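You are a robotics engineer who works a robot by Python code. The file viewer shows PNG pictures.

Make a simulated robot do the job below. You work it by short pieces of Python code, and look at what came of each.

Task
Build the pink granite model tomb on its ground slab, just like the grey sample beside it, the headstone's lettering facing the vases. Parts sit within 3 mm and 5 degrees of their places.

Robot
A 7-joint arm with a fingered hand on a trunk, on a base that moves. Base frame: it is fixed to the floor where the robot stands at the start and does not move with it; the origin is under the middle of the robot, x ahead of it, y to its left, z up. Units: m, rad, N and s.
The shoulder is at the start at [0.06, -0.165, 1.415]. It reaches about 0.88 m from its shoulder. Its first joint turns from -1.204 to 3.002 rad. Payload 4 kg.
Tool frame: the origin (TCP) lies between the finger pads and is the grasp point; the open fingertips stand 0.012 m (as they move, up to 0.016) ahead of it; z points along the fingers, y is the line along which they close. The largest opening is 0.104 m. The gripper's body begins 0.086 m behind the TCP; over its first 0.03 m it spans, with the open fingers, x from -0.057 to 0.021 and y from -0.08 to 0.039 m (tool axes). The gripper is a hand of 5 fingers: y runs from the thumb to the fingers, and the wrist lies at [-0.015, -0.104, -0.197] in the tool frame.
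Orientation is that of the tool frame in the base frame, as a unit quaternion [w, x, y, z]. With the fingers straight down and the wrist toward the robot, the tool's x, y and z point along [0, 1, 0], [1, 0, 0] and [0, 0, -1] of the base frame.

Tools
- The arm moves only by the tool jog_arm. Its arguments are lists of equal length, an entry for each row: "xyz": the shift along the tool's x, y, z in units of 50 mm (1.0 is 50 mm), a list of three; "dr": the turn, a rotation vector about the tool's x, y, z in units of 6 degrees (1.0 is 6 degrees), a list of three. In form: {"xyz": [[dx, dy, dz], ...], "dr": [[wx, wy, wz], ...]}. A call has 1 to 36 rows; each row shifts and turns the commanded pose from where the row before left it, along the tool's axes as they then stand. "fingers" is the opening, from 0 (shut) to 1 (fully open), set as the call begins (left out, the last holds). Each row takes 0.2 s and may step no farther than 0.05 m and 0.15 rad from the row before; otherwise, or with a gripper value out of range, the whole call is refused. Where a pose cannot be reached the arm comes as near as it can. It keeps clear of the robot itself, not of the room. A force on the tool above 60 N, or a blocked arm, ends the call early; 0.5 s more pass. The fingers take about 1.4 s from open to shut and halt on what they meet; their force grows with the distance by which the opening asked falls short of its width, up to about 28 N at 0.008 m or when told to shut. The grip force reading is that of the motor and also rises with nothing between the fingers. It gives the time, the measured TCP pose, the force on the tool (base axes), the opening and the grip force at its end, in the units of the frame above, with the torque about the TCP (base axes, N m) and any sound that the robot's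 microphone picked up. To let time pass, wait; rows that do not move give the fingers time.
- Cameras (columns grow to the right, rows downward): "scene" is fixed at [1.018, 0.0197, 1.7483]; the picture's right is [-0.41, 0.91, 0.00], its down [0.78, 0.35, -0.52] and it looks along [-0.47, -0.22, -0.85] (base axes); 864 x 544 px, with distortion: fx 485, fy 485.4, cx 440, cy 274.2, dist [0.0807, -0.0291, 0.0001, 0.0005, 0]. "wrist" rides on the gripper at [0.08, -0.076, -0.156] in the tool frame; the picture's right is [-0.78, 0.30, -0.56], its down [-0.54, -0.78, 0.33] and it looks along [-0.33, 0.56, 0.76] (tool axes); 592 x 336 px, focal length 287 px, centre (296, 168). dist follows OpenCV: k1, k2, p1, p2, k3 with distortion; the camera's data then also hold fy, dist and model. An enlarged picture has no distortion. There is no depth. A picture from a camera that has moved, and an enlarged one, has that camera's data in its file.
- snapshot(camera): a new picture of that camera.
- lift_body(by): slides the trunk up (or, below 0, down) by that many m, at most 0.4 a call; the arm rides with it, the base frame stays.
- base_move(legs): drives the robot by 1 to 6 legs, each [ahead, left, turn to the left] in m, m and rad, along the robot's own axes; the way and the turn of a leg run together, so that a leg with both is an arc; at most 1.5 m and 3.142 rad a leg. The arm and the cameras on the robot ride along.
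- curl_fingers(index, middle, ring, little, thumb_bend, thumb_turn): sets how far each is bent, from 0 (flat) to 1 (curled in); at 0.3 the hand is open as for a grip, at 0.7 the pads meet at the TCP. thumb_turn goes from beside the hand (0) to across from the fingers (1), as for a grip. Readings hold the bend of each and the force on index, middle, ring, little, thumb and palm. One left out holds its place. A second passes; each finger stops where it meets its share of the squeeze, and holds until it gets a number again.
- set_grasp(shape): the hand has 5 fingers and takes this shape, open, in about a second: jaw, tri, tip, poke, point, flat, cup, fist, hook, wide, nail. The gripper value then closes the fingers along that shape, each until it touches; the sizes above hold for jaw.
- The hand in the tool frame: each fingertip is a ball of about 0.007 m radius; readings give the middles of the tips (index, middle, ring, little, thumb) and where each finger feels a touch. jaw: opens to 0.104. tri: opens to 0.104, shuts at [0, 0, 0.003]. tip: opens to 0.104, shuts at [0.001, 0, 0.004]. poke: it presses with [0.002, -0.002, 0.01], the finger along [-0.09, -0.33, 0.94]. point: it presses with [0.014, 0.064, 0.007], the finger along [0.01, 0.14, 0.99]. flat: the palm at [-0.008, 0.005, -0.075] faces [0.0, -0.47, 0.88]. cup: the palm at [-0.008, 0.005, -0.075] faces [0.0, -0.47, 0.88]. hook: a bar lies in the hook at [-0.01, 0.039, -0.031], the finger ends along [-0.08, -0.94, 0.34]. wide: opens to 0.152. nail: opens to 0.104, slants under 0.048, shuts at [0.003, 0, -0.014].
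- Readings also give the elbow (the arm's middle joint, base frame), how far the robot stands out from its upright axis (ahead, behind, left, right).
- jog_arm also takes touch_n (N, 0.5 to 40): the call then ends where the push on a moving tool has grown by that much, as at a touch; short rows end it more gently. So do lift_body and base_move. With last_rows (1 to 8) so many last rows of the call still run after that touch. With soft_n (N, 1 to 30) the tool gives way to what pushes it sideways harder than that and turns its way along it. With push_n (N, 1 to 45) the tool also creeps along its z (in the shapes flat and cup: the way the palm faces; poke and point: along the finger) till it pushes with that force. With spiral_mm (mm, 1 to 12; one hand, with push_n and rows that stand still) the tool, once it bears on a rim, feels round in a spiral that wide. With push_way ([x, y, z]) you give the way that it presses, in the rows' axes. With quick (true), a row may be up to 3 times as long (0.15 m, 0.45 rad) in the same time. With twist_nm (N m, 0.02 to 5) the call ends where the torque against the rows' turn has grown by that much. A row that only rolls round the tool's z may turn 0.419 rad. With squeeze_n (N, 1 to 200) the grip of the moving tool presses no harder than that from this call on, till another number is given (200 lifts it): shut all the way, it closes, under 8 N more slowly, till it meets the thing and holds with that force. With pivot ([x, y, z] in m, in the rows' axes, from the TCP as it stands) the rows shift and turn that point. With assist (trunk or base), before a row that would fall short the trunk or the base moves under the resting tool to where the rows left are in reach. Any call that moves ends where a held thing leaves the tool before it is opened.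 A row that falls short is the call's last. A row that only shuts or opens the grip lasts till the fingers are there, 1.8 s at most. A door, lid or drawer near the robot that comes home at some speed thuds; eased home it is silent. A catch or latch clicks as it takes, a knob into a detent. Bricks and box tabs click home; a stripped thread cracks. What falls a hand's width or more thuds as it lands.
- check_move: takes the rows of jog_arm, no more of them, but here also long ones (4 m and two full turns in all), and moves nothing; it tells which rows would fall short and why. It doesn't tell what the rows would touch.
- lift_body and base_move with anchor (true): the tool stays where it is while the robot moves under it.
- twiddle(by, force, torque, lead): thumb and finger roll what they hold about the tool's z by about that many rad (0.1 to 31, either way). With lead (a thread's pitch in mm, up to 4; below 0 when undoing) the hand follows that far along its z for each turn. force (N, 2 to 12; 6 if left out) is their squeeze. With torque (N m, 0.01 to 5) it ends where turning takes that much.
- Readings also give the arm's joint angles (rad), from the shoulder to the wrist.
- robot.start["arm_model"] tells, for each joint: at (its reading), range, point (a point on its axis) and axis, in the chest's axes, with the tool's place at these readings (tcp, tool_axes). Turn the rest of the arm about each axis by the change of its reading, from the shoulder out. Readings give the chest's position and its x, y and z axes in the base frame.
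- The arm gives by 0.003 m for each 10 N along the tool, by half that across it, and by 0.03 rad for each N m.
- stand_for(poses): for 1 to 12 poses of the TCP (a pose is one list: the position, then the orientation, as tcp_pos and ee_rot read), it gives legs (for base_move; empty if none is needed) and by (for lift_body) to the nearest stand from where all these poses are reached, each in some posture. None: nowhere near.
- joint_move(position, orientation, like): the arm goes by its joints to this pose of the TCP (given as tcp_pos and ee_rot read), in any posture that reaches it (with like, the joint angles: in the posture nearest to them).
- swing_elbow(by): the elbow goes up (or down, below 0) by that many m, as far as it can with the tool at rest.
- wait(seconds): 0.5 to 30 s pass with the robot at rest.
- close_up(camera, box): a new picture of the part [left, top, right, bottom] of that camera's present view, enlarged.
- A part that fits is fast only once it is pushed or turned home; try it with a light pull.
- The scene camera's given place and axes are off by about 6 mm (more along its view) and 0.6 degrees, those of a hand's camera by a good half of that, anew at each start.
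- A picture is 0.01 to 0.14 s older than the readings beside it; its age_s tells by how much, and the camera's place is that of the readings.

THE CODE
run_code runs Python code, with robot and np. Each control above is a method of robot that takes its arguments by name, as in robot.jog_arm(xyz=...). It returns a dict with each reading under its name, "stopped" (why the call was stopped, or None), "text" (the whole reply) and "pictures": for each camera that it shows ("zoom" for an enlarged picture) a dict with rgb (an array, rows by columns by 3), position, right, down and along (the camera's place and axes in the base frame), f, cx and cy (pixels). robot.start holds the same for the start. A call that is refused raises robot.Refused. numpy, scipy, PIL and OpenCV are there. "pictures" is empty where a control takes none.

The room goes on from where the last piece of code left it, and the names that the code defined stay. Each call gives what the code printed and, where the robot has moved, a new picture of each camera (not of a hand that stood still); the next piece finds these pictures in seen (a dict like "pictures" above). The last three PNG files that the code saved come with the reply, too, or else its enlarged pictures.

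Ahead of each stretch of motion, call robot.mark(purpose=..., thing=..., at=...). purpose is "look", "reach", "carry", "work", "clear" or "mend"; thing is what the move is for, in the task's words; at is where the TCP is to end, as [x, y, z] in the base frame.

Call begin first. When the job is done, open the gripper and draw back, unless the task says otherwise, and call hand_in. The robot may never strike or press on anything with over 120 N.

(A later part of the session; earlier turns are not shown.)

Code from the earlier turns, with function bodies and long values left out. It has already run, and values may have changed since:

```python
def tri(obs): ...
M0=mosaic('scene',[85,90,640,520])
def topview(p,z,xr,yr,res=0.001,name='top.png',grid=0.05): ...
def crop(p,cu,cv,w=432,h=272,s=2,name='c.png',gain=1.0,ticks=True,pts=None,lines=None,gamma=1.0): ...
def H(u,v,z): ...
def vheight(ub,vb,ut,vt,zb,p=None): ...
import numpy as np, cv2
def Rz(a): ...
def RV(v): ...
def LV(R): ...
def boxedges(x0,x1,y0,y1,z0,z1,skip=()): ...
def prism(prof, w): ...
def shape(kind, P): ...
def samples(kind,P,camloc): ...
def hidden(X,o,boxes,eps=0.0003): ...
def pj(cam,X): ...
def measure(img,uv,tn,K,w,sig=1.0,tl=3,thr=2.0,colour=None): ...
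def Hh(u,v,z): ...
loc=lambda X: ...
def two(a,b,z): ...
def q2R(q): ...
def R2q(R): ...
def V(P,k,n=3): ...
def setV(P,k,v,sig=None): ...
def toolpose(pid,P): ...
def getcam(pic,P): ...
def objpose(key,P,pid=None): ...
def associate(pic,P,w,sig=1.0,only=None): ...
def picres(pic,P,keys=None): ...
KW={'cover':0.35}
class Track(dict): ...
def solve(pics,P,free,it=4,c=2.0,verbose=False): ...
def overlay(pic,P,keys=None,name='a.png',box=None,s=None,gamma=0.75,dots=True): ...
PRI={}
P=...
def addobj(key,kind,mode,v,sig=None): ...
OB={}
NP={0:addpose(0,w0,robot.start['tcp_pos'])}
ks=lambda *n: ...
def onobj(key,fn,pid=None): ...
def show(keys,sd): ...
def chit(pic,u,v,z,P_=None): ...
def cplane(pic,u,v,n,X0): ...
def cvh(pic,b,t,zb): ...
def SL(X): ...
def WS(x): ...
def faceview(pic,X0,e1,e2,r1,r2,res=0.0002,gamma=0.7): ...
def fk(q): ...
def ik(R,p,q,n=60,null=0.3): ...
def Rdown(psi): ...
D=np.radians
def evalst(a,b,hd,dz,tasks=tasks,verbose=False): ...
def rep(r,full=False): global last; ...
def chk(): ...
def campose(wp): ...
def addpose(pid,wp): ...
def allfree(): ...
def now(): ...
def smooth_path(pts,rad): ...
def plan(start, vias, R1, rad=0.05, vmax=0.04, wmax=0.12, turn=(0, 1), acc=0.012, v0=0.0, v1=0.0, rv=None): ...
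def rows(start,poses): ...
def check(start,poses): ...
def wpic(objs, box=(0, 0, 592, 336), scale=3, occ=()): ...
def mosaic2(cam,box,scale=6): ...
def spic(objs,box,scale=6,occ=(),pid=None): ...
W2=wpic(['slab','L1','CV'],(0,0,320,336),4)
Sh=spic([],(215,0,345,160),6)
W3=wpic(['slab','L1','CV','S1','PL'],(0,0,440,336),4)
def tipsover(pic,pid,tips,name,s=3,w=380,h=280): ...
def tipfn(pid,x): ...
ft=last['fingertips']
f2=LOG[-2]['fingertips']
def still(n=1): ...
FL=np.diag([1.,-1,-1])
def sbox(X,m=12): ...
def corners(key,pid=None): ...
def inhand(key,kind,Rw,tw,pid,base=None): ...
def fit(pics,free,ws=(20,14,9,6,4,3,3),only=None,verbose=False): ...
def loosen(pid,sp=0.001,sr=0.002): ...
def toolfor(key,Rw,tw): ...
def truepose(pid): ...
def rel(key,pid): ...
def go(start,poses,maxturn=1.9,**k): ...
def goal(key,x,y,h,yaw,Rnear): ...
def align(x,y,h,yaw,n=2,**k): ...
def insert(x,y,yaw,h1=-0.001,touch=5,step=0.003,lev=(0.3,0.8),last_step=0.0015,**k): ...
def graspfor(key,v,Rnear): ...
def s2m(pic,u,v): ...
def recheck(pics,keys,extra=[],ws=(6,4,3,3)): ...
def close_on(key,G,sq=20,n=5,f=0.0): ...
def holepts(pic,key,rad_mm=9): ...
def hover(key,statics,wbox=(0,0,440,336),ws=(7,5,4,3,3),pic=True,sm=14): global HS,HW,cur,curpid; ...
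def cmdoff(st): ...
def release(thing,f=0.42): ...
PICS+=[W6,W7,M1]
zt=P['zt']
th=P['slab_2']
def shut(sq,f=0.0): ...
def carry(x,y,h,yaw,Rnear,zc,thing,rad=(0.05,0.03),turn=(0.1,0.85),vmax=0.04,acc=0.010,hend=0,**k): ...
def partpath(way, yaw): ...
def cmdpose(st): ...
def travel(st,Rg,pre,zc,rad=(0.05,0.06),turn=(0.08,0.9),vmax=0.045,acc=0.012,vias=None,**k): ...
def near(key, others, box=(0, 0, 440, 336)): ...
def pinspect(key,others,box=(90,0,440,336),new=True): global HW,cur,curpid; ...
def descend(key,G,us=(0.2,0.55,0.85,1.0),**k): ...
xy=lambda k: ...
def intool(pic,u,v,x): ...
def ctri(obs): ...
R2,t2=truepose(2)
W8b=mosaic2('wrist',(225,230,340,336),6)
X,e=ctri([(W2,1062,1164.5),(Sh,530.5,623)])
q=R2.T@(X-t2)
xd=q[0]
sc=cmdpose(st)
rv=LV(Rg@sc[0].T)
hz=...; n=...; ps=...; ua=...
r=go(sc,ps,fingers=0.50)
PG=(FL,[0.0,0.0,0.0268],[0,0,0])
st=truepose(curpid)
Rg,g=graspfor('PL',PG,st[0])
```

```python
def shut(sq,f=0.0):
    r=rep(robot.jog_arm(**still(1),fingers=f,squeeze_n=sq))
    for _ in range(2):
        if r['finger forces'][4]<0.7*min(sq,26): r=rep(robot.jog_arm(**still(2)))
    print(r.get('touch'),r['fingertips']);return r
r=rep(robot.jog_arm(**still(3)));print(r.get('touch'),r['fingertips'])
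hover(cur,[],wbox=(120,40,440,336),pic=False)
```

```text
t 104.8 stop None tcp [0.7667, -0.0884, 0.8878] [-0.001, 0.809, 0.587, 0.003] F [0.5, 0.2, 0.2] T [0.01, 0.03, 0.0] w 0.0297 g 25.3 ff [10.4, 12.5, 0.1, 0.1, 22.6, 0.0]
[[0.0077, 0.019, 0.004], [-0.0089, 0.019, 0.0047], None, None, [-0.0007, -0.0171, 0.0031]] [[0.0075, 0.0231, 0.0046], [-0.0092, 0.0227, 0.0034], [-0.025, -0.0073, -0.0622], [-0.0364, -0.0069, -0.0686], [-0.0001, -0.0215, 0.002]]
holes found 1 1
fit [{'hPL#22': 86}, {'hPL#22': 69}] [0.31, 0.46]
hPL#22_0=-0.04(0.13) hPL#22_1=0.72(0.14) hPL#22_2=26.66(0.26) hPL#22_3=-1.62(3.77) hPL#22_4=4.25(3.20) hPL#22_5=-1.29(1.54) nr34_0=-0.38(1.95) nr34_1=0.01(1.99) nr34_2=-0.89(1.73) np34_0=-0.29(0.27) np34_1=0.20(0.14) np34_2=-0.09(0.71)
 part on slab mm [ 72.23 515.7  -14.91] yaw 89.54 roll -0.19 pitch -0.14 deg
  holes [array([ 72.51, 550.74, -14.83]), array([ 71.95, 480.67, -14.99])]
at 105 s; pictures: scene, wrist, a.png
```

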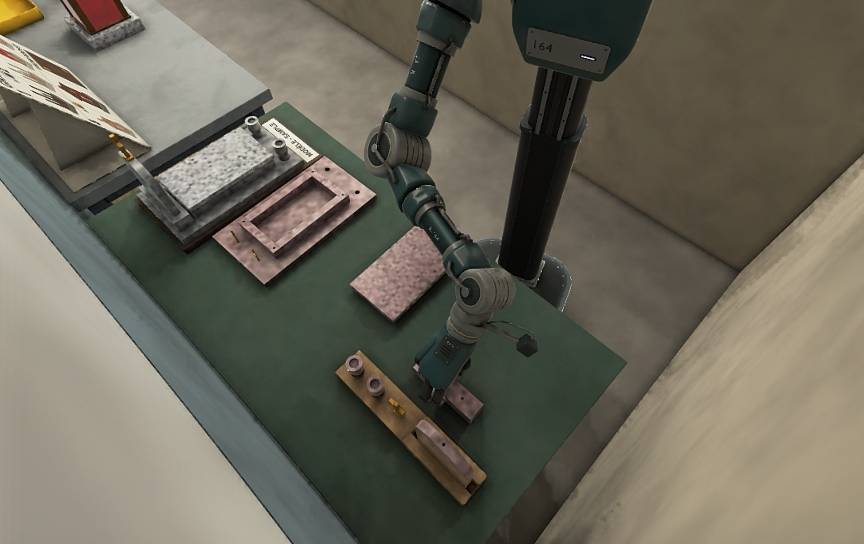

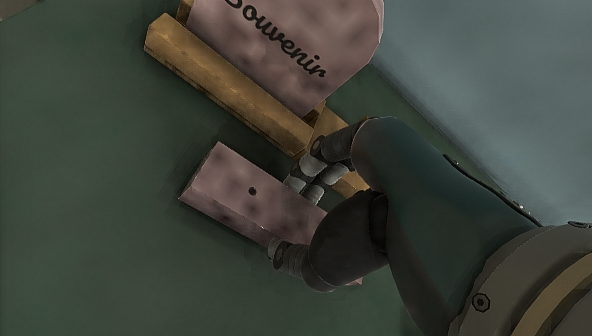

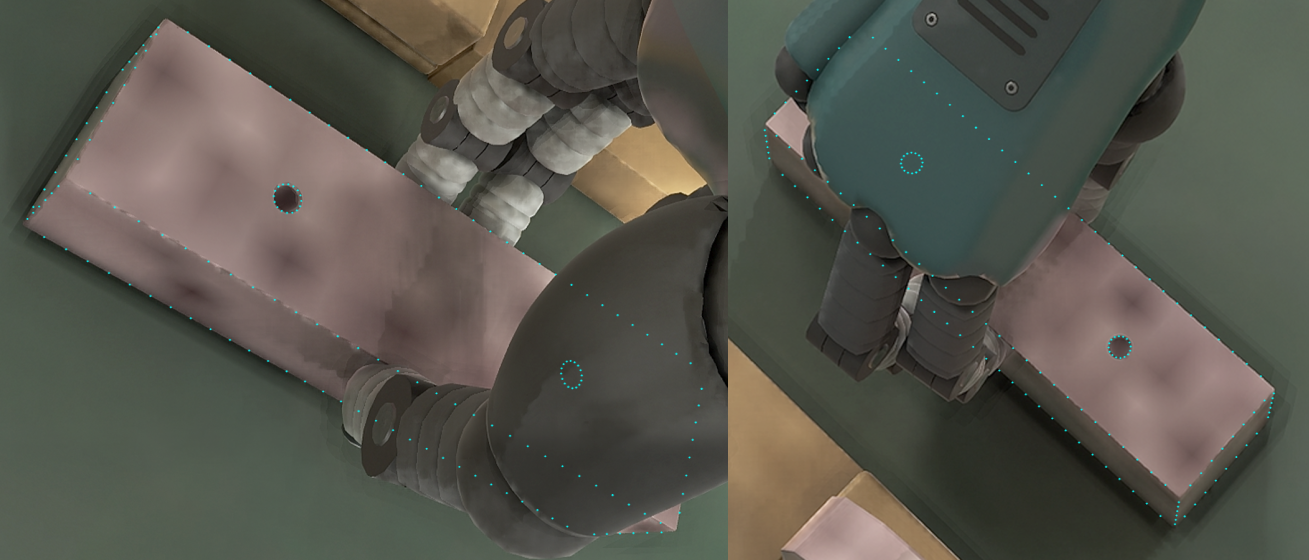

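```python
FR=['slab','Lr','Ll','Sb','Sf']
carry(P['px'],0.0,0.0475,np.pi/2,Rdown(th),zt+0.118,'plinth',rad=(0.05,0.028),vmax=0.036,acc=0.009)
hover(cur,FR,pic=False)
```

```text
to [ 0.1305 -0.0001  0.09  ] [-0.072   0.2213  0.4594]
 commanded - true mm [ 0.05 -0.3  -1.21] mrad [-5.4  2.8 -5.1]
t 109.7 stop None tcp [0.6645, -0.5961, 0.9517] [-0.004, 0.808, 0.589, 0.001] F [0.8, -0.1, -3.7] T [0.03, -0.01, -0.04] w 0.029 g 25.1 ff [10.8, 12.0, 0.1, 0.1, 22.8, 0.0]
 rows 21 off mm [-1.   -0.37  0.65] mrad [ 3.4  1.5 -1.7] SL [ 0.1297 -0.0007  0.0906] q [0.291, 1.395, -0.682, 1.634, 0.892, -0.672, 0.785] trunk [-0.83, 0.08]
 elbow [-0.2481 -0.1342  0.4117]
fit [{'slab': 19, 'Lr': 12, 'Ll': 41, 'Sb': 121}] [0.36]
holes found 1 2
fit [{'hPL#23': 86, 'slab': 21, 'Lr': 12, 'Ll': 40, 'Sb': 118}, {'hPL#23': 119}] [0.34, 0.38]
hPL#23_0=-0.67(0.09) hPL#23_1=0.76(0.09) hPL#23_2=27.70(0.17) hPL#23_3=-1.09(3.16) hPL#23_4=12.77(2.33) hPL#23_5=-13.23(1.08) nr35_0=-1.16(1.13) nr35_1=0.66(1.41) nr35_2=-0.10(0.68) np35_0=0.41(0.09) np35_1=0.13(0.08) np35_2=0.40(0.16)
 part on slab mm [130.69  -1.    47.5 ] yaw 89.21 roll 0.19 pitch 0.40 deg
  holes [array([131.17,  34.03,  47.25]), array([130.21, -36.03,  47.75])]
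at 110 s; pictures: scene, wrist, a.png
```

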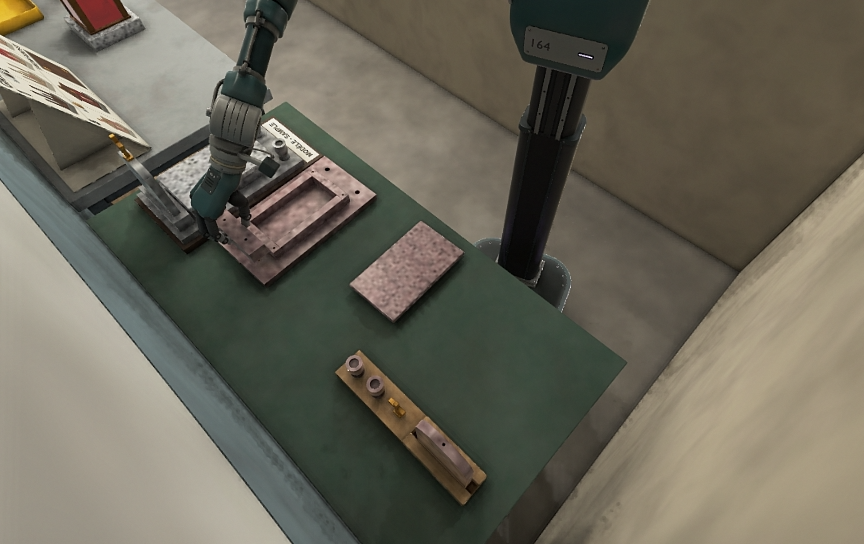

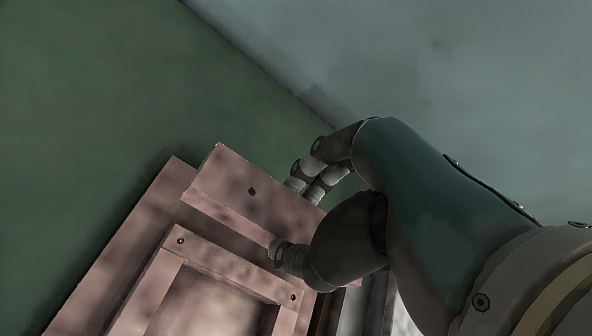

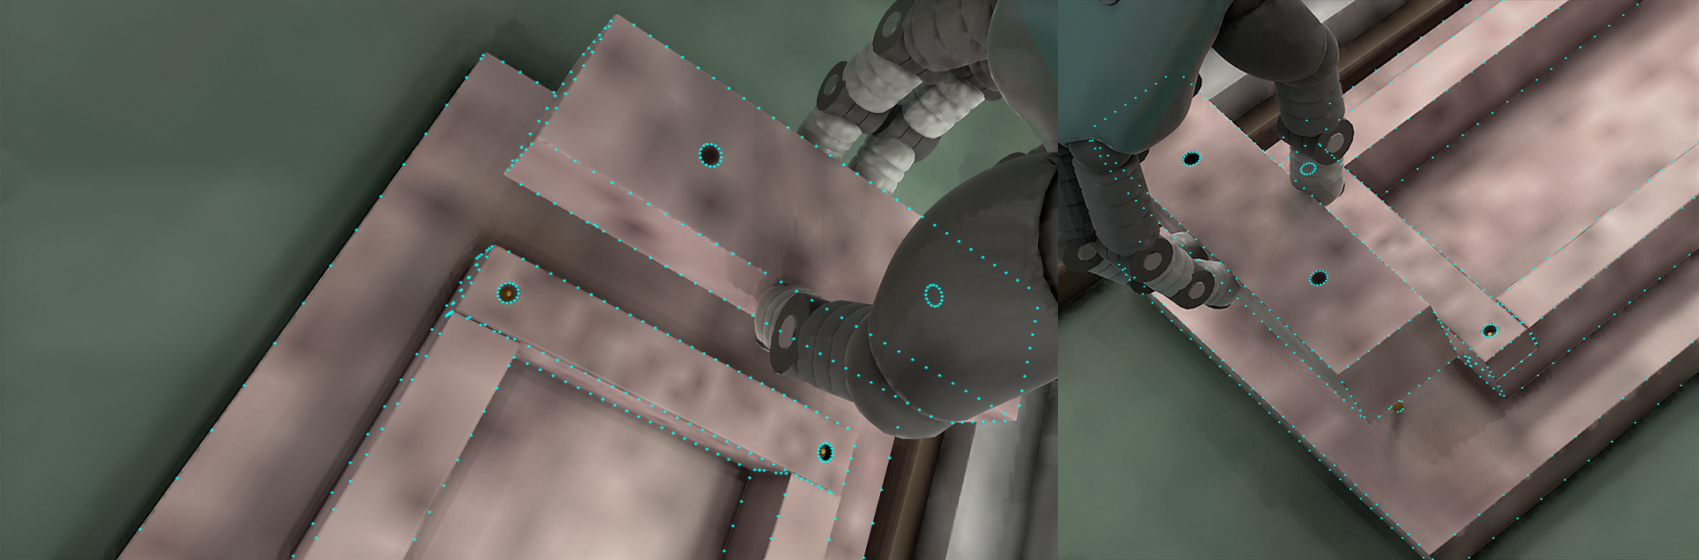

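```python
st,ps=partpath([(P['px']-0.0002,-0.0003,0.0455,-D(0.3),D(0.15)),(P['px']-0.0001,-0.0001,0.0432,-D(0.3),D(0.15))],np.pi/2-D(0.15));go(st,ps,maxturn=0.1)
hover(cur,FR,pic=False)
```

```text
t 110.4 stop None tcp [0.6648, -0.5968, 0.9481] [-0.004, 0.804, 0.595, 0.0] F [-0.9, 0.3, -4.2] T [-0.02, 0.01, -0.01] w 0.029 g 25.0 ff [10.8, 12.1, 0.0, 0.0, 22.9, 0.0]
 rows 2 off mm [0.84 1.16 0.66] mrad [-0.   0.7 -0.5] SL [0.1309 0.0017 0.0874] q [0.293, 1.384, -0.686, 1.625, 0.897, -0.667, 0.768] trunk [-0.83, 0.08]
fit [{'slab': 18, 'Lr': 12, 'Ll': 40, 'Sb': 123}] [0.32]
holes found 1 2
fit [{'hPL#24': 91, 'slab': 17, 'Lr': 11, 'Ll': 40, 'Sb': 121}, {'hPL#24': 113}] [0.29, 0.49]
hPL#24_0=-0.59(0.09) hPL#24_1=0.70(0.09) hPL#24_2=27.61(0.17) hPL#24_3=-0.82(3.14) hPL#24_4=9.99(2.46) hPL#24_5=-12.58(1.14) nr36_0=-0.63(1.17) nr36_1=0.60(1.44) nr36_2=-1.16(0.69) np36_0=-0.80(0.08) np36_1=-1.05(0.07) np36_2=-0.17(0.16)
 part on slab mm [131.03   0.07  43.79] yaw 89.79 roll 0.23 pitch 0.20 deg
  holes [array([131.16,  35.1 ,  43.66]), array([130.9 , -34.97,  43.91])]
at 110 s; pictures: scene, wrist, a.png
```

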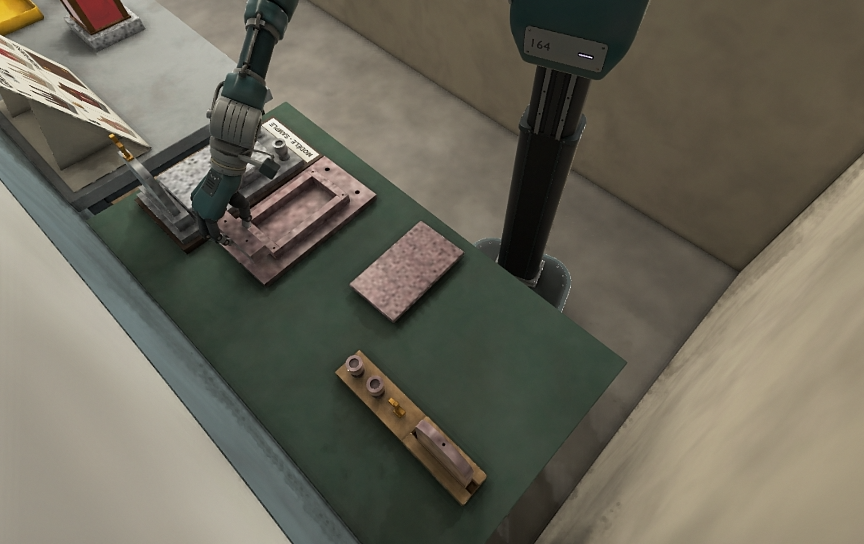

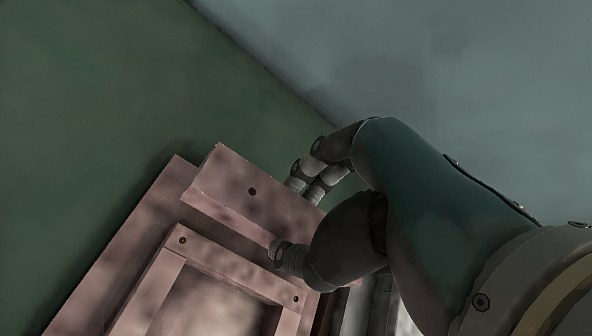

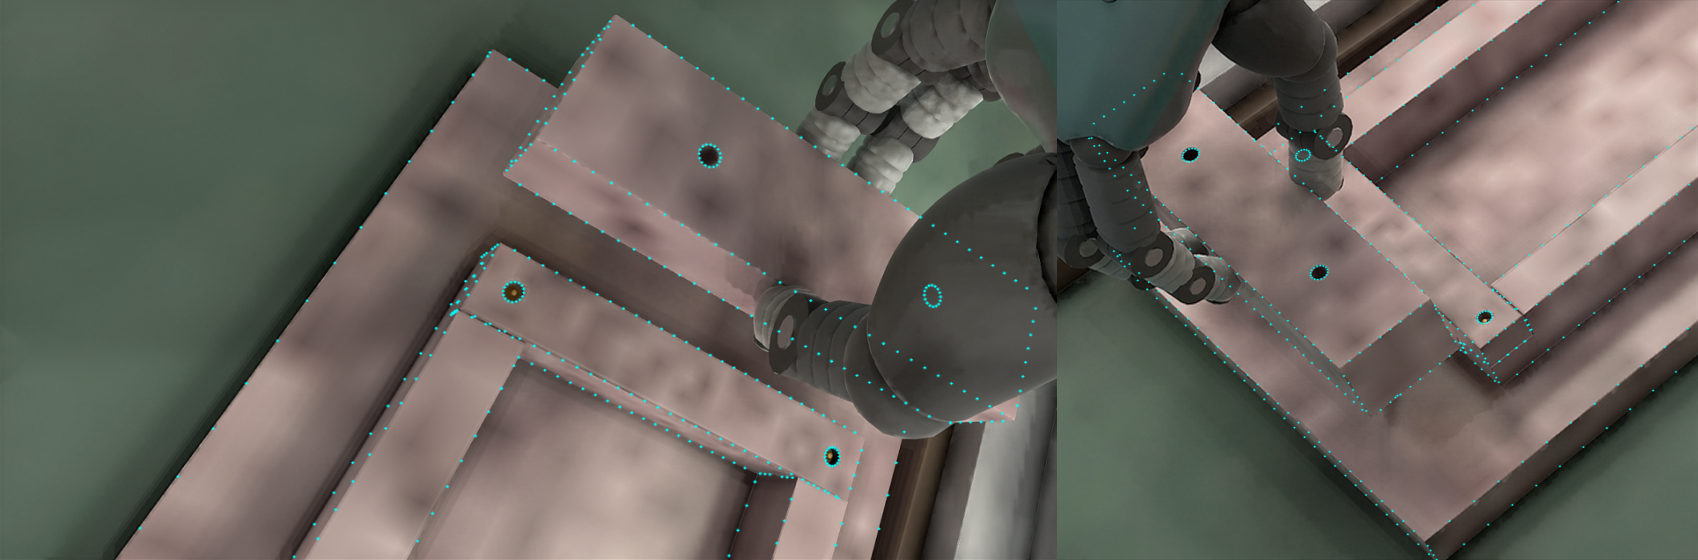

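```python
st=truepose(curpid)
hs=[0.042,0.040,0.037,0.033,0.0285,0.024,0.0195,0.015,0.0115,0.0088,0.0068]
ps=[(st[0],st[1]+[0,0,h-0.0438]) for h in hs];go(st,ps,maxturn=0.1,touch_n=5)
hover(cur,FR,pic=False)
```

```text
t 112.9 stop None tcp [0.6665, -0.5967, 0.9097] [-0.005, 0.805, 0.593, 0.001] F [0.6, 0.1, -2.8] T [0.01, 0.03, -0.01] w 0.029 g 24.8 ff [11.3, 12.7, 0.1, 0.0, 25.4, 0.0]
 rows 11 off mm [-0.    0.23 -0.62] mrad [ 1.4 -0.4  0.4] SL [0.1304 0.0007 0.0496] q [0.272, 1.309, -0.7, 1.55, 0.836, -0.621, 0.768] trunk [-0.83, 0.08]
fit [{'slab': 24, 'Lr': 10, 'Ll': 38, 'Sb': 108}] [0.49]
holes found 0 1
fit [{'hPL#25': 98, 'slab': 21, 'Lr': 10, 'Ll': 38, 'Sb': 104}, {'hPL#25': 126}] [0.35, 0.3]
hPL#25_0=-0.59(0.07) hPL#25_1=0.72(0.09) hPL#25_2=27.69(0.14) hPL#25_3=0.41(3.01) hPL#25_4=12.29(2.12) hPL#25_5=-8.45(1.03) nr37_0=-1.35(1.25) nr37_1=0.34(1.50) nr37_2=-1.31(0.64) np37_0=0.49(0.04) np37_1=-0.25(0.06) np37_2=0.18(0.14)
 part on slab mm [131.51   0.2    6.26] yaw 89.98 roll 0.30 pitch 0.33 deg
  holes [array([131.53,  35.24,   6.06]), array([131.5 , -34.83,   6.46])]
at 113 s; pictures: scene, wrist, a.png
```

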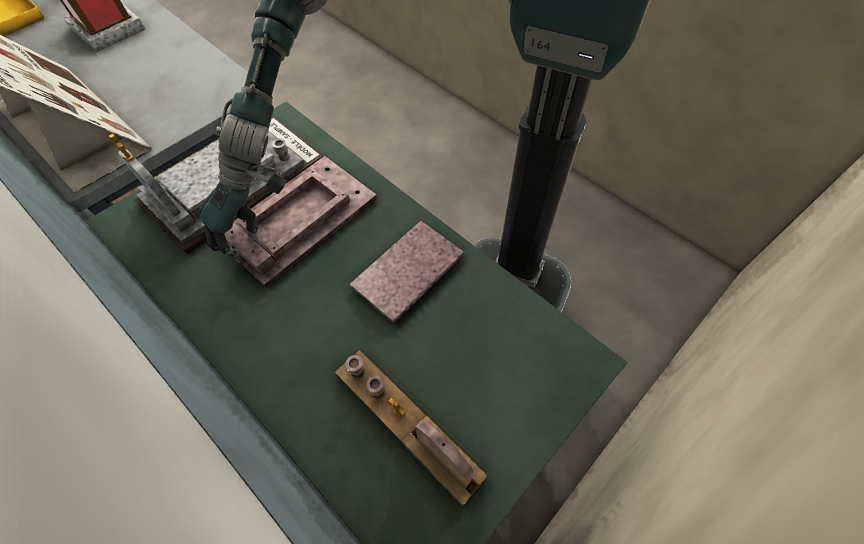

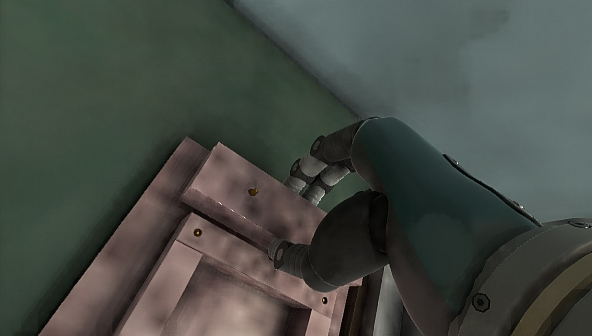

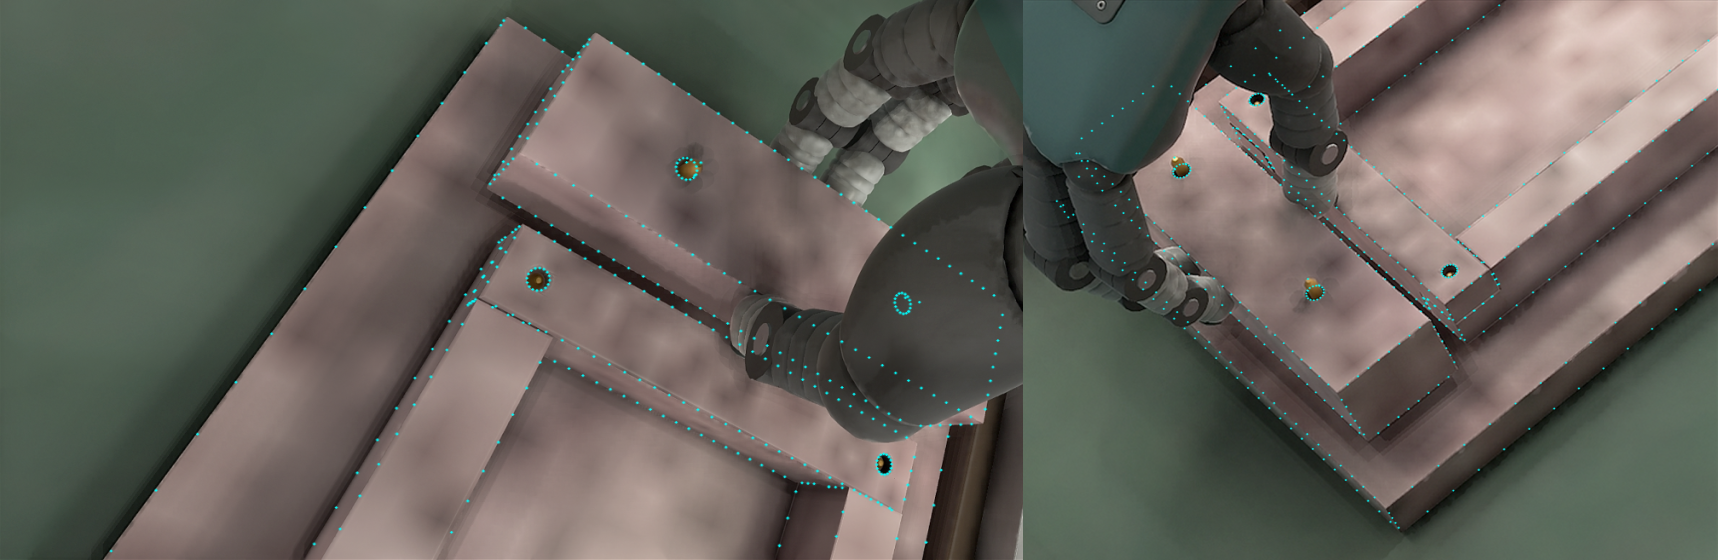

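```python
robot.mark(purpose='carry',thing='plinth',at=truepose(curpid)[1].tolist())
for sq in(2.6,1.8,1.0):
    r=rep(robot.jog_arm(**still(3),fingers=0.0,squeeze_n=sq));print(r.get('mean force'),r.get('touch'),[l for l in r['text'].split('\n') if 'sound' in l or 'heard' in l])
    if r['stopped'] or r['mean force'][2]>-1.2: break
print(r['text'])
```

```text
t 114.0 stop None tcp [0.6665, -0.597, 0.91] [-0.004, 0.805, 0.593, 0.0] F [1.3, -0.5, -1.9] T [0.01, 0.0, -0.07] w 0.033 g 3.5 ff [2.2, 2.9, 0.0, 0.1, 19.7, 0.1]
[0.91, -0.37, -1.78] [[0.0093, 0.0183, 0.0037], [-0.01, 0.0181, 0.0043], None, None, [0.0009, -0.0213, 0.0055]] []
t 115.0 stop None tcp [0.6666, -0.5971, 0.9101] [-0.004, 0.805, 0.593, 0.0] F [1.9, -2.0, -0.8] T [0.02, -0.01, -0.05] w 0.0336 g 1.4 ff [1.4, 2.0, 0.1, 0.0, 19.1, 0.1]
[1.45, -1.02, -0.48] [[0.009, 0.0175, 0.0037], [-0.009, 0.0174, 0.0042], None, None, [0.0024, -0.0219, 0.0071]] []
time_s: 115.0
tcp_pos: [0.6666, -0.5971, 0.9101]
ee_rot: [-0.004, 0.805, 0.593, 0.0]
contact_force: [1.9, -2.0, -0.8]
mean force: [1.45, -1.02, -0.48]
torque: [0.02, -0.01, -0.05]
gripper_width: 0.0336
grip_force: 1.4
shape: tri
bend: [0.57, 0.57, 0.98, 0.99, 0.57, 1.0]
finger forces: [1.4, 2.0, 0.1, 0.0, 19.1, 0.1]
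fingertips: [[0.0091, 0.0231, 0.0039], [-0.0086, 0.0234, 0.0041], [-0.0255, -0.0062, -0.06], [-0.037, -0.0074, -0.0653], [0.0003, -0.023, 0.0032]]
touch: [[0.009, 0.0175, 0.0037], [-0.009, 0.0174, 0.0042], -, -, [0.0024, -0.0219, 0.0071]]
joint angles: [0.271, 1.311, -0.698, 1.552, 0.833, -0.621, 0.771]
elbow: [0.2693, -0.6036, 1.2426]
joints allow a turn about the tool's z of: [2.793, -0.175]
trunk travel left (down, up): [-0.83, 0.08]
robot x, y, heading: [0.1692, -0.1133, -0.001]
stands out: [0.556, 0.24, 0.24, 0.559]
chest position: [0.1718, -0.1195, 1.3344]
chest axes: [[1.0, -0.0025, -0.0019], [0.0025, 1.0, 0.0045], [0.0019, -0.0045, 1.0]]
at 115 s; pictures: scene, wrist
```

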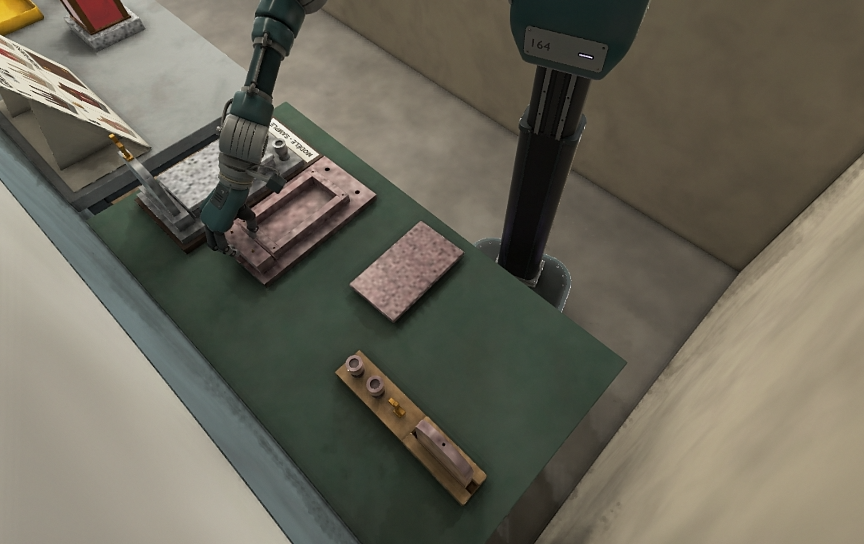

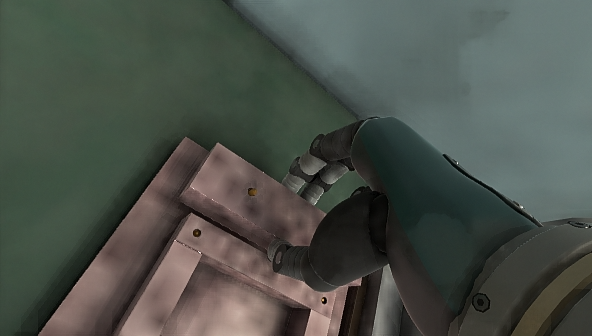

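```python
st=truepose(curpid)
r=go(st,[(st[0],st[1]+[0,0,0.0012]),(st[0],st[1]+[0,0,0.0022]),(st[0],st[1]+[0,0,0.0022]),(st[0],st[1]+[0,0,0.0022])],squeeze_n=1.2,fingers=0.0);print(r['text'])
```

```text
t 116.3 stop None tcp [0.6668, -0.5966, 0.9132] [-0.004, 0.805, 0.593, 0.001] F [0.3, -1.4, 1.6] T [-0.02, 0.01, -0.04] w 0.0342 g 1.1 ff [0.5, 1.1, 0.0, 0.1, 0.8, 0.0]
 rows 4 off mm [-0.09 -0.04  1.25] mrad [ 1.3 -0.9  1.4] SL [0.1309 0.0005 0.0532] q [0.272, 1.312, -0.698, 1.555, 0.838, -0.625, 0.768] trunk [-0.83, 0.08]
time_s: 116.3
tcp_pos: [0.6668, -0.5966, 0.9132]
ee_rot: [-0.004, 0.805, 0.593, 0.001]
contact_force: [0.3, -1.4, 1.6]
mean force: [0.66, -0.4, -1.01]
torque: [-0.02, 0.01, -0.04]
gripper_width: 0.0342
grip_force: 1.1
shape: tri
bend: [0.58, 0.58, 0.97, 0.98, 0.57, 1.0]
finger forces: [0.5, 1.1, 0.0, 0.1, 0.8, 0.0]
fingertips: [[0.008, 0.0229, 0.0043], [-0.0085, 0.0226, 0.0031], [-0.0253, -0.0069, -0.0582], [-0.0363, -0.0077, -0.0636], [0.0002, -0.0239, 0.0033]]
touch: [[0.0081, 0.0177, 0.0073], [-0.0093, 0.0179, 0.0066], -, -, [0.0003, -0.0185, 0.0067]]
joint angles: [0.272, 1.312, -0.698, 1.555, 0.838, -0.625, 0.768]
elbow: [0.2703, -0.6018, 1.2421]
joints allow a turn about the tool's z of: [2.793, -0.175]
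trunk travel left (down, up): [-0.83, 0.08]
robot x, y, heading: [0.1691, -0.1133, -0.003]
stands out: [0.556, 0.24, 0.24, 0.558]
chest position: [0.1714, -0.1191, 1.3353]
chest axes: [[1.0, -0.0026, -0.0015], [0.0027, 1.0, 0.0042], [0.0015, -0.0042, 1.0]]
at 116 s; pictures: scene, wrist
```

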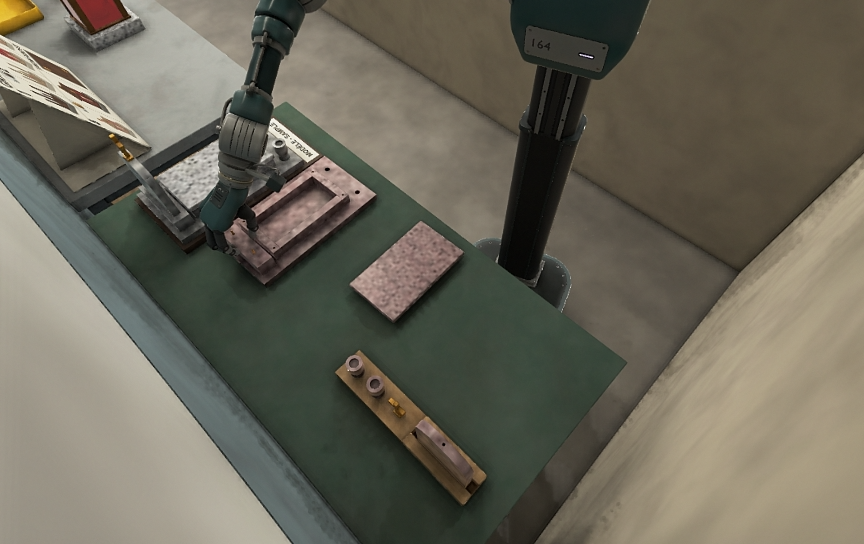

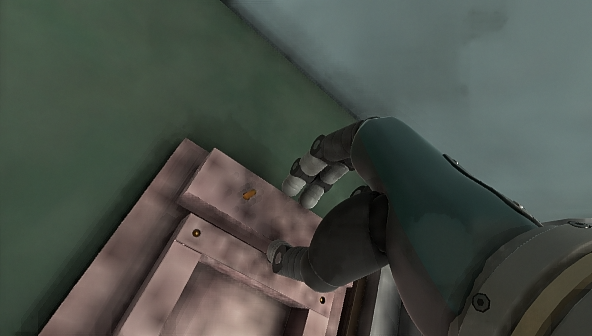

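```python
OB['PLs']=addobj('PLs','plinth',('on','slab'),[P['px'],0,0,0,0,np.pi/2])
be=D(4.9);CB=RV([-be,0,0])@FL
CG=(CB,[-0.003,0.0105,0.0106],[0,0,0])
Rg,g=graspfor('CV',CG,Rdown(th+np.pi/2));print(SL(g),Rg)
HW=wpic([],(0,0,200,120),3);curpid=HW['pid']
st=release('plinth',0.47)
robot.mark(purpose='reach',thing='cover slab',at=g.tolist())
travel(st,Rg,g+[0,0,0.04],zt+0.105,rad=(0.035,0.05),turn=(0.1,0.9),vmax=0.04)
r=rep(robot.set_grasp(shape='wide'));print(r['fingertips'],r['bend'])
```

```text
[-0.0668  0.2743  0.0115] [[-0.9544  0.2974 -0.0255]
 [ 0.2985  0.9509 -0.0815]
 [ 0.     -0.0854 -0.9963]]
t 117.6 stop None tcp [0.6668, -0.5965, 0.9132] [-0.004, 0.805, 0.593, 0.0] F [-0.1, -0.5, 0.0] T [0.0, -0.01, 0.03] w 0.0486 g 0.0 ff [0.1, 0.1, 0.0, 0.1, 0.0, 0.0]
 commanded - true mm [-0.01  0.27 -2.94] mrad [-3.3 -2.3  2.9]
t 121.9 stop None tcp [0.5607, -0.2765, 0.9135] [-0.007, 0.152, 0.987, -0.043] F [-0.4, 0.1, -0.3] T [0.01, -0.02, -0.02] w 0.049 g 0.0 ff [0.1, 0.1, 0.1, 0.0, 0.1, 0.1]
 rows 19 off mm [-1.63  0.24  0.59] mrad [ 0.9  4.1 -1.2] SL [-0.0684  0.274   0.052 ] q [0.407, 1.065, -0.869, 1.99, 1.29, -0.946, -0.611] trunk [-0.831, 0.079]
 elbow [-0.2172 -0.0801  0.3162]
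t 122.8 stop None tcp [0.56, -0.2761, 0.9122] [-0.007, 0.152, 0.987, -0.043] F [-0.1, 0.8, 0.3] T [0.02, -0.02, 0.0] w 0.1499 g 0.0 ff [0.1, 0.0, 0.1, 0.1, 0.0, 0.0]
[[0.0068, 0.0802, -0.0123], [-0.0112, 0.0821, -0.0121], [-0.0277, 0.0795, -0.0146], [-0.0479, 0.0689, -0.0287], [-0.0012, -0.0825, -0.0135]] [0.16, 0.17, 0.17, 0.14, 0.0, 1.0]
at 123 s; pictures: scene, wrist, 1031_zoom.png, 1032_zoom.png, 1033_zoom.png
```

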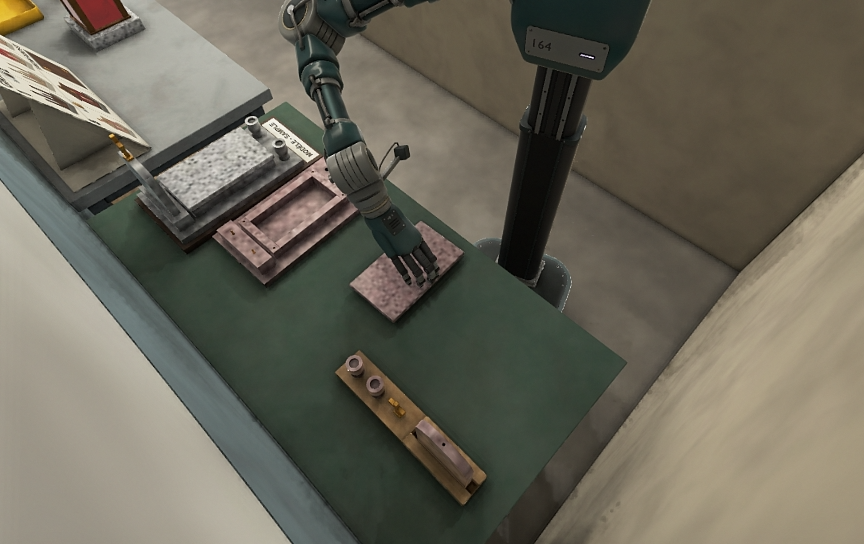

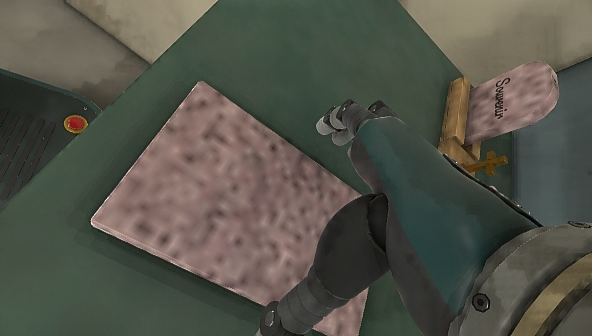

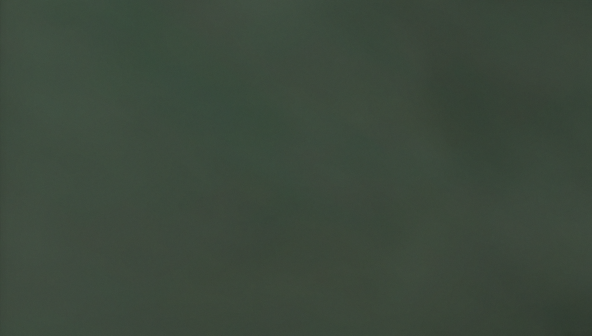

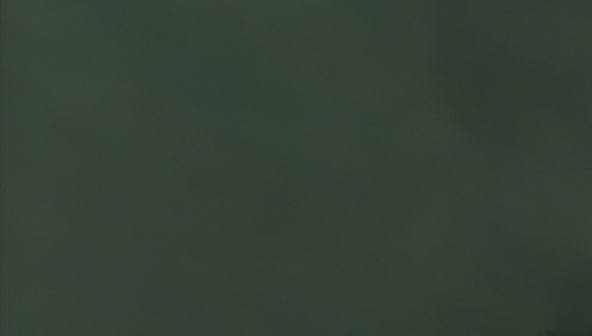

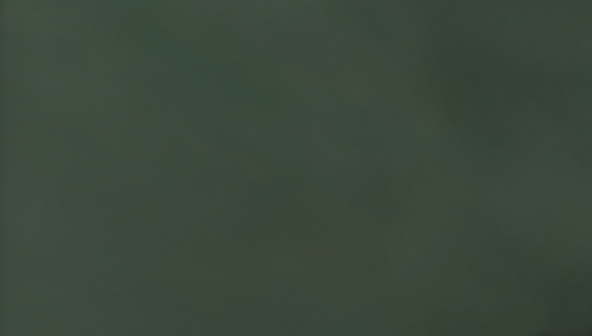

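```python
F2=spic(['slab','PLs'],(205,195,300,290),6,occ=['Lr','Ll','Sb'])
fr=['PLs_0','PLs_1','PLs_5'];sd=fit([F2],fr,(5,4,3,3));show(fr,sd);overlay(F2,P,['PLs'],'b.png')
_samples=samples
def samples(kind,P,camloc):
    if kind!='cover': return _samples(kind,P,camloc)
    rho=P['cr'];L,W=P['cL']/2-rho,P['cW']/2-rho;X,T=[],[]
    for ax,n in((0,30),(1,18)):
        t=np.linspace(-1,1,n+2)[1:-1]*(L if ax==0 else W);e=np.eye(3)[ax];o=np.eye(3)[1-ax]
        for s in(1,-1):
            for up,z in((1,P['cH']-rho),(-1,P['cz']+rho)):
                A=t[:,None]*e+s*o*(W if ax==0 else L)+[0,0,z];nn=np.cross(e,camloc-A[0]);nn/=np.linalg.norm(nn)
                if nn@(s*o+[0,0,up])<0: nn=-nn
                sil=(nn@o*s>0) and (nn[2]*up>0)
                X.append(A+rho*nn if sil else np.tile([0,0,(P['cz']+P['cH'])/2],(n,1)));T.append(np.tile(e,(n,1)))
    X=np.concatenate(X);return X,np.concatenate(T),np.zeros(len(X),int)
_shape=shape
def shape(kind,P):
    E,C,N,B=_shape(kind,P)
    if kind=='cover': b=B[0];m=0.0008;B=[(b[0]+m,b[1]-m,b[2]+m,b[3]-m,b[4]+m,b[5]-m)]
    return E,C,N,B
P['cr']=0.002;PRI['cr']=(0.002,0.001);KW['cover']=1.0
for k,v in dict(cL=0.216,cW=0.126).items(): PRI[k]=(v,0.002)
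P['cH']=0.0215;P['cz']=0.0095;PRI['cH']=(0.0215,0.002);PRI['cz']=(0.0095,0.002)
W9=wpic(['CV'],(60,50,420,336),4);curpid=W9['pid'];loosen(curpid,0.0008,0.002)
cvp=[p for p in PICS if 'CV' in p['objs']]
fr=OB['CV']+['cL','cW','cH','cz','cr']
for w in(6,4,3):
    for p in cvp: associate(p,P,w,1,['CV'])
    sd=solve(cvp,P,fr,2,max(2,w*.7))
show(fr,sd)
sd=fit([W9],NP[curpid],(10,6,4,3))
for w in(3,3):
    for p in cvp+[W9]: associate(p,P,w,1,['CV'])
    sd=solve(cvp+[W9],P,fr+NP[curpid],2,2,True)
show(fr+NP[curpid],sd);overlay(W9,P,None,'a.png');overlay(M0,P,['CV'],'c.png')
R,t=truepose(curpid);print(R.T@(objpose('CV',P)[1]-t))
```

```text
fit [{'slab': 72, 'PLs': 145}] [0.3]
PLs_0=130.90(0.05) PLs_1=-0.01(0.10) PLs_5=1565.74(1.15)
CV_0=566.98(0.05) CV_1=-267.69(0.04) CV_2=-303.29(0.46) cL=217.46(0.34) cW=127.39(0.32) cH=20.45(0.24) cz=9.29(0.25) cr=1.65(0.69)
fit [{'CV': 70}] [0.14]
res [(1021, 0.19), (482, 0.33), (473, 0.29), (454, 0.3), (489, 0.27), (423, 0.3), (308, 0.31), (234, 0.3), (1012, 0.17), (70, 0.12)]
res [(1021, 0.19), (482, 0.33), (473, 0.3), (454, 0.3), (489, 0.28), (423, 0.3), (308, 0.31), (234, 0.3), (1013, 0.17), (70, 0.11)]
CV_0=566.97(0.05) CV_1=-267.69(0.04) CV_2=-303.24(0.45) cL=217.53(0.32) cW=127.50(0.30) cH=20.49(0.23) cz=9.27(0.25) cr=1.80(0.66) nr39_0=-1.18(1.62) nr39_1=-0.64(1.64) nr39_2=-0.86(0.97) np39_0=0.66(0.17) np39_1=-0.56(0.15) np39_2=-0.16(0.20)
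[-0.0042  0.0141  0.051 ]
at 123 s; pictures: b.png, a.png, c.png
```

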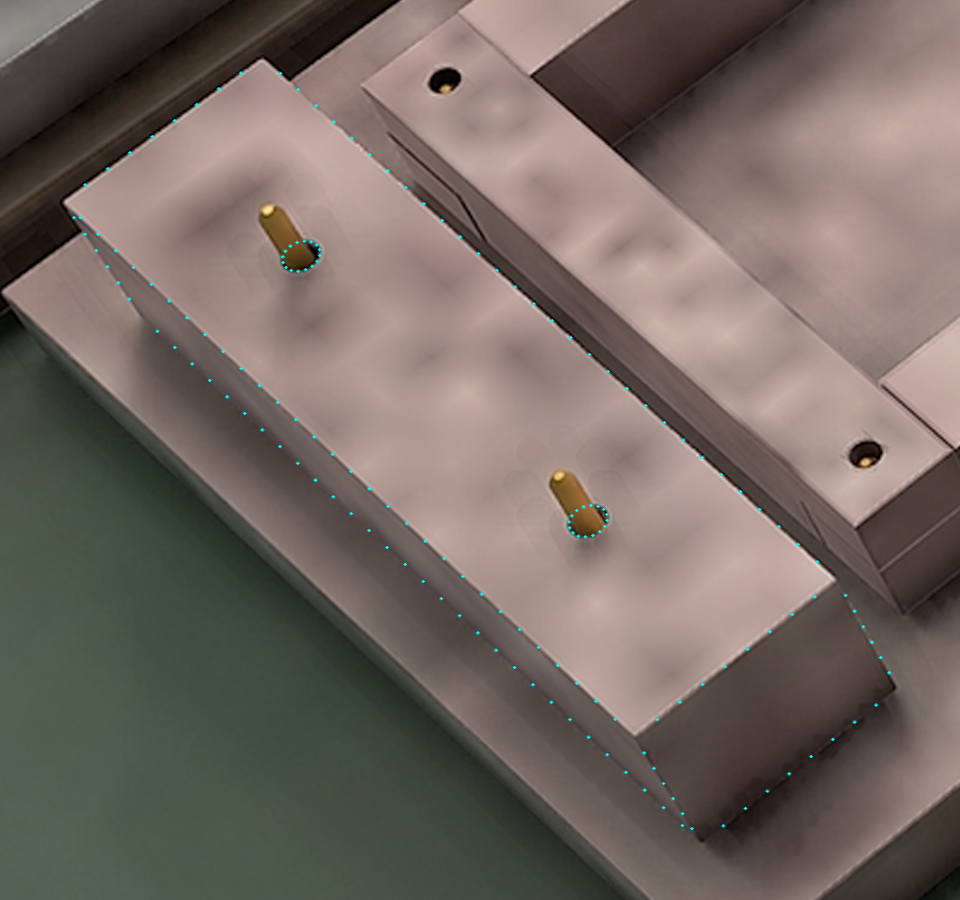

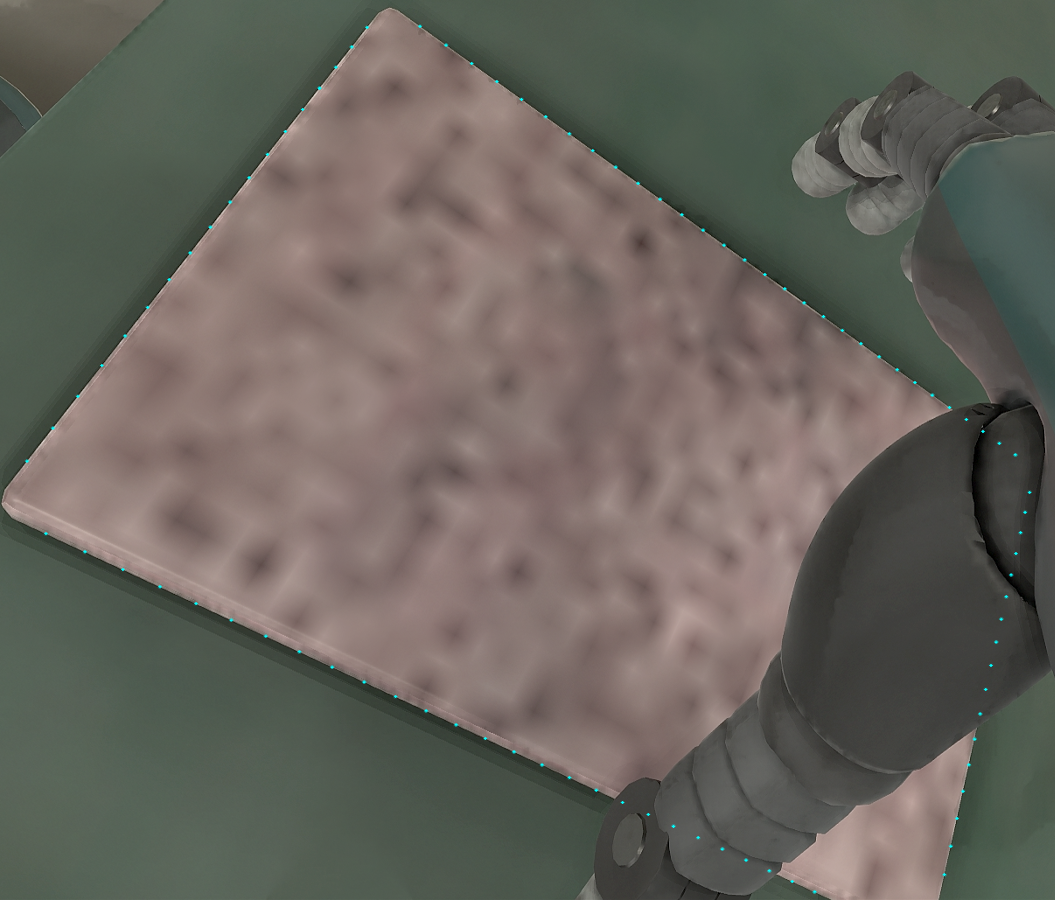

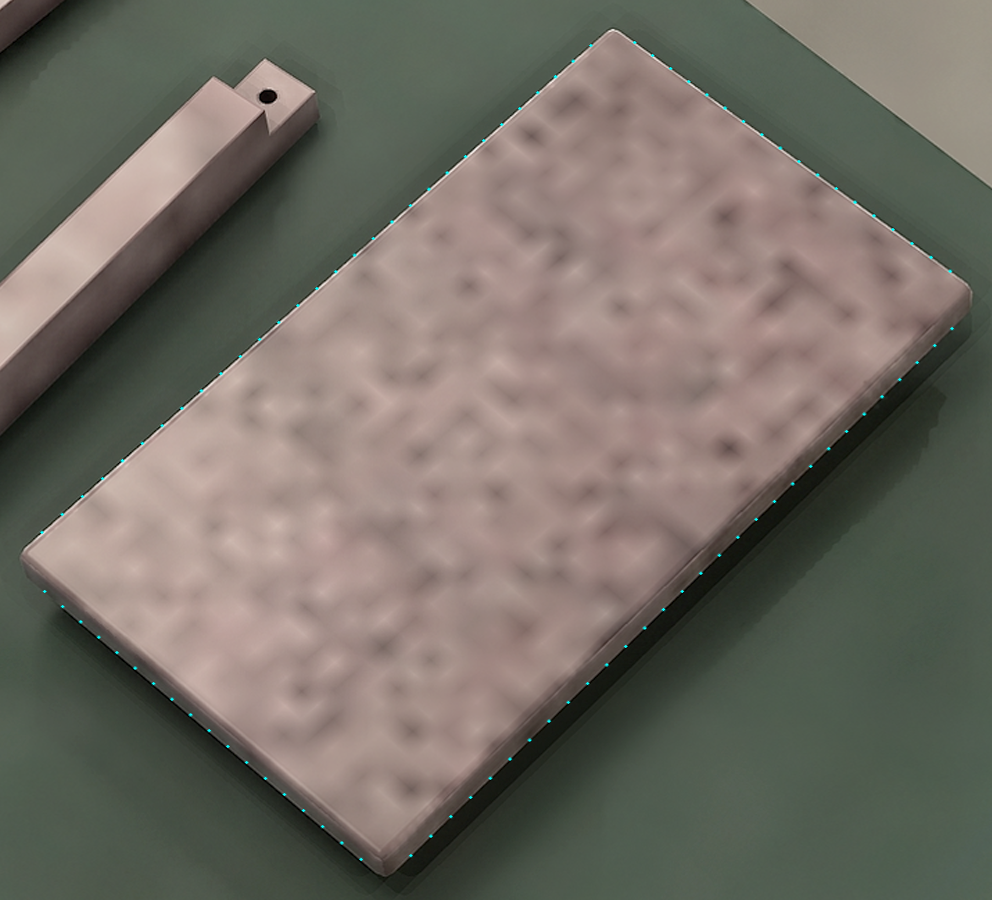

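```python
CG=(CB,[-0.003,0.0075,0.0116],[0,0,0])
r=descend('CV',CG,us=(0.15,0.42,0.7,0.9,1.0));print(r['fingertips'],r.get('touch'))
pinspect('CV',[],box=(60,30,420,336))
R,t=truepose(curpid);Ro,to=objpose('CV',P);print('tips in cover frame',(((np.array(r['fingertips'])@R.T+t-to)@Ro)*1000).round(1))
```

```text
t 124.3 stop None tcp [0.5646, -0.2729, 0.8745] [-0.005, 0.147, 0.988, -0.04] F [0.2, -0.2, -0.1] T [-0.01, 0.0, 0.01] w 0.1521 g 0.1 ff [0.1, 0.0, 0.0, 0.0, 0.0, 0.0]
 rows 5 off mm [1.28 0.19 0.53] mrad [ 6.1 -3.2  5.9] SL [-0.0654  0.278   0.0127] q [0.377, 1.004, -0.899, 1.894, 1.262, -0.892, -0.682] trunk [-0.831, 0.079]
[[0.0061, 0.0832, -0.0147], [-0.0116, 0.083, -0.0128], [-0.028, 0.0846, -0.0177], [-0.0461, 0.0782, -0.0383], [0.0002, -0.0841, -0.0153]] None
fit [{'CV': 58}] [0.09]
part in tool [-1.6   6.36 12.59] np [0.4  0.47 0.32]
tips in cover frame [[ -8.2  78.7  21.1]
 [  9.5  78.5  19.3]
 [ 25.9  80.5  24. ]
 [ 44.   75.9  45.1]
 [ -1.3 -88.   35. ]]
at 124 s; pictures: scene, wrist, a.png
```

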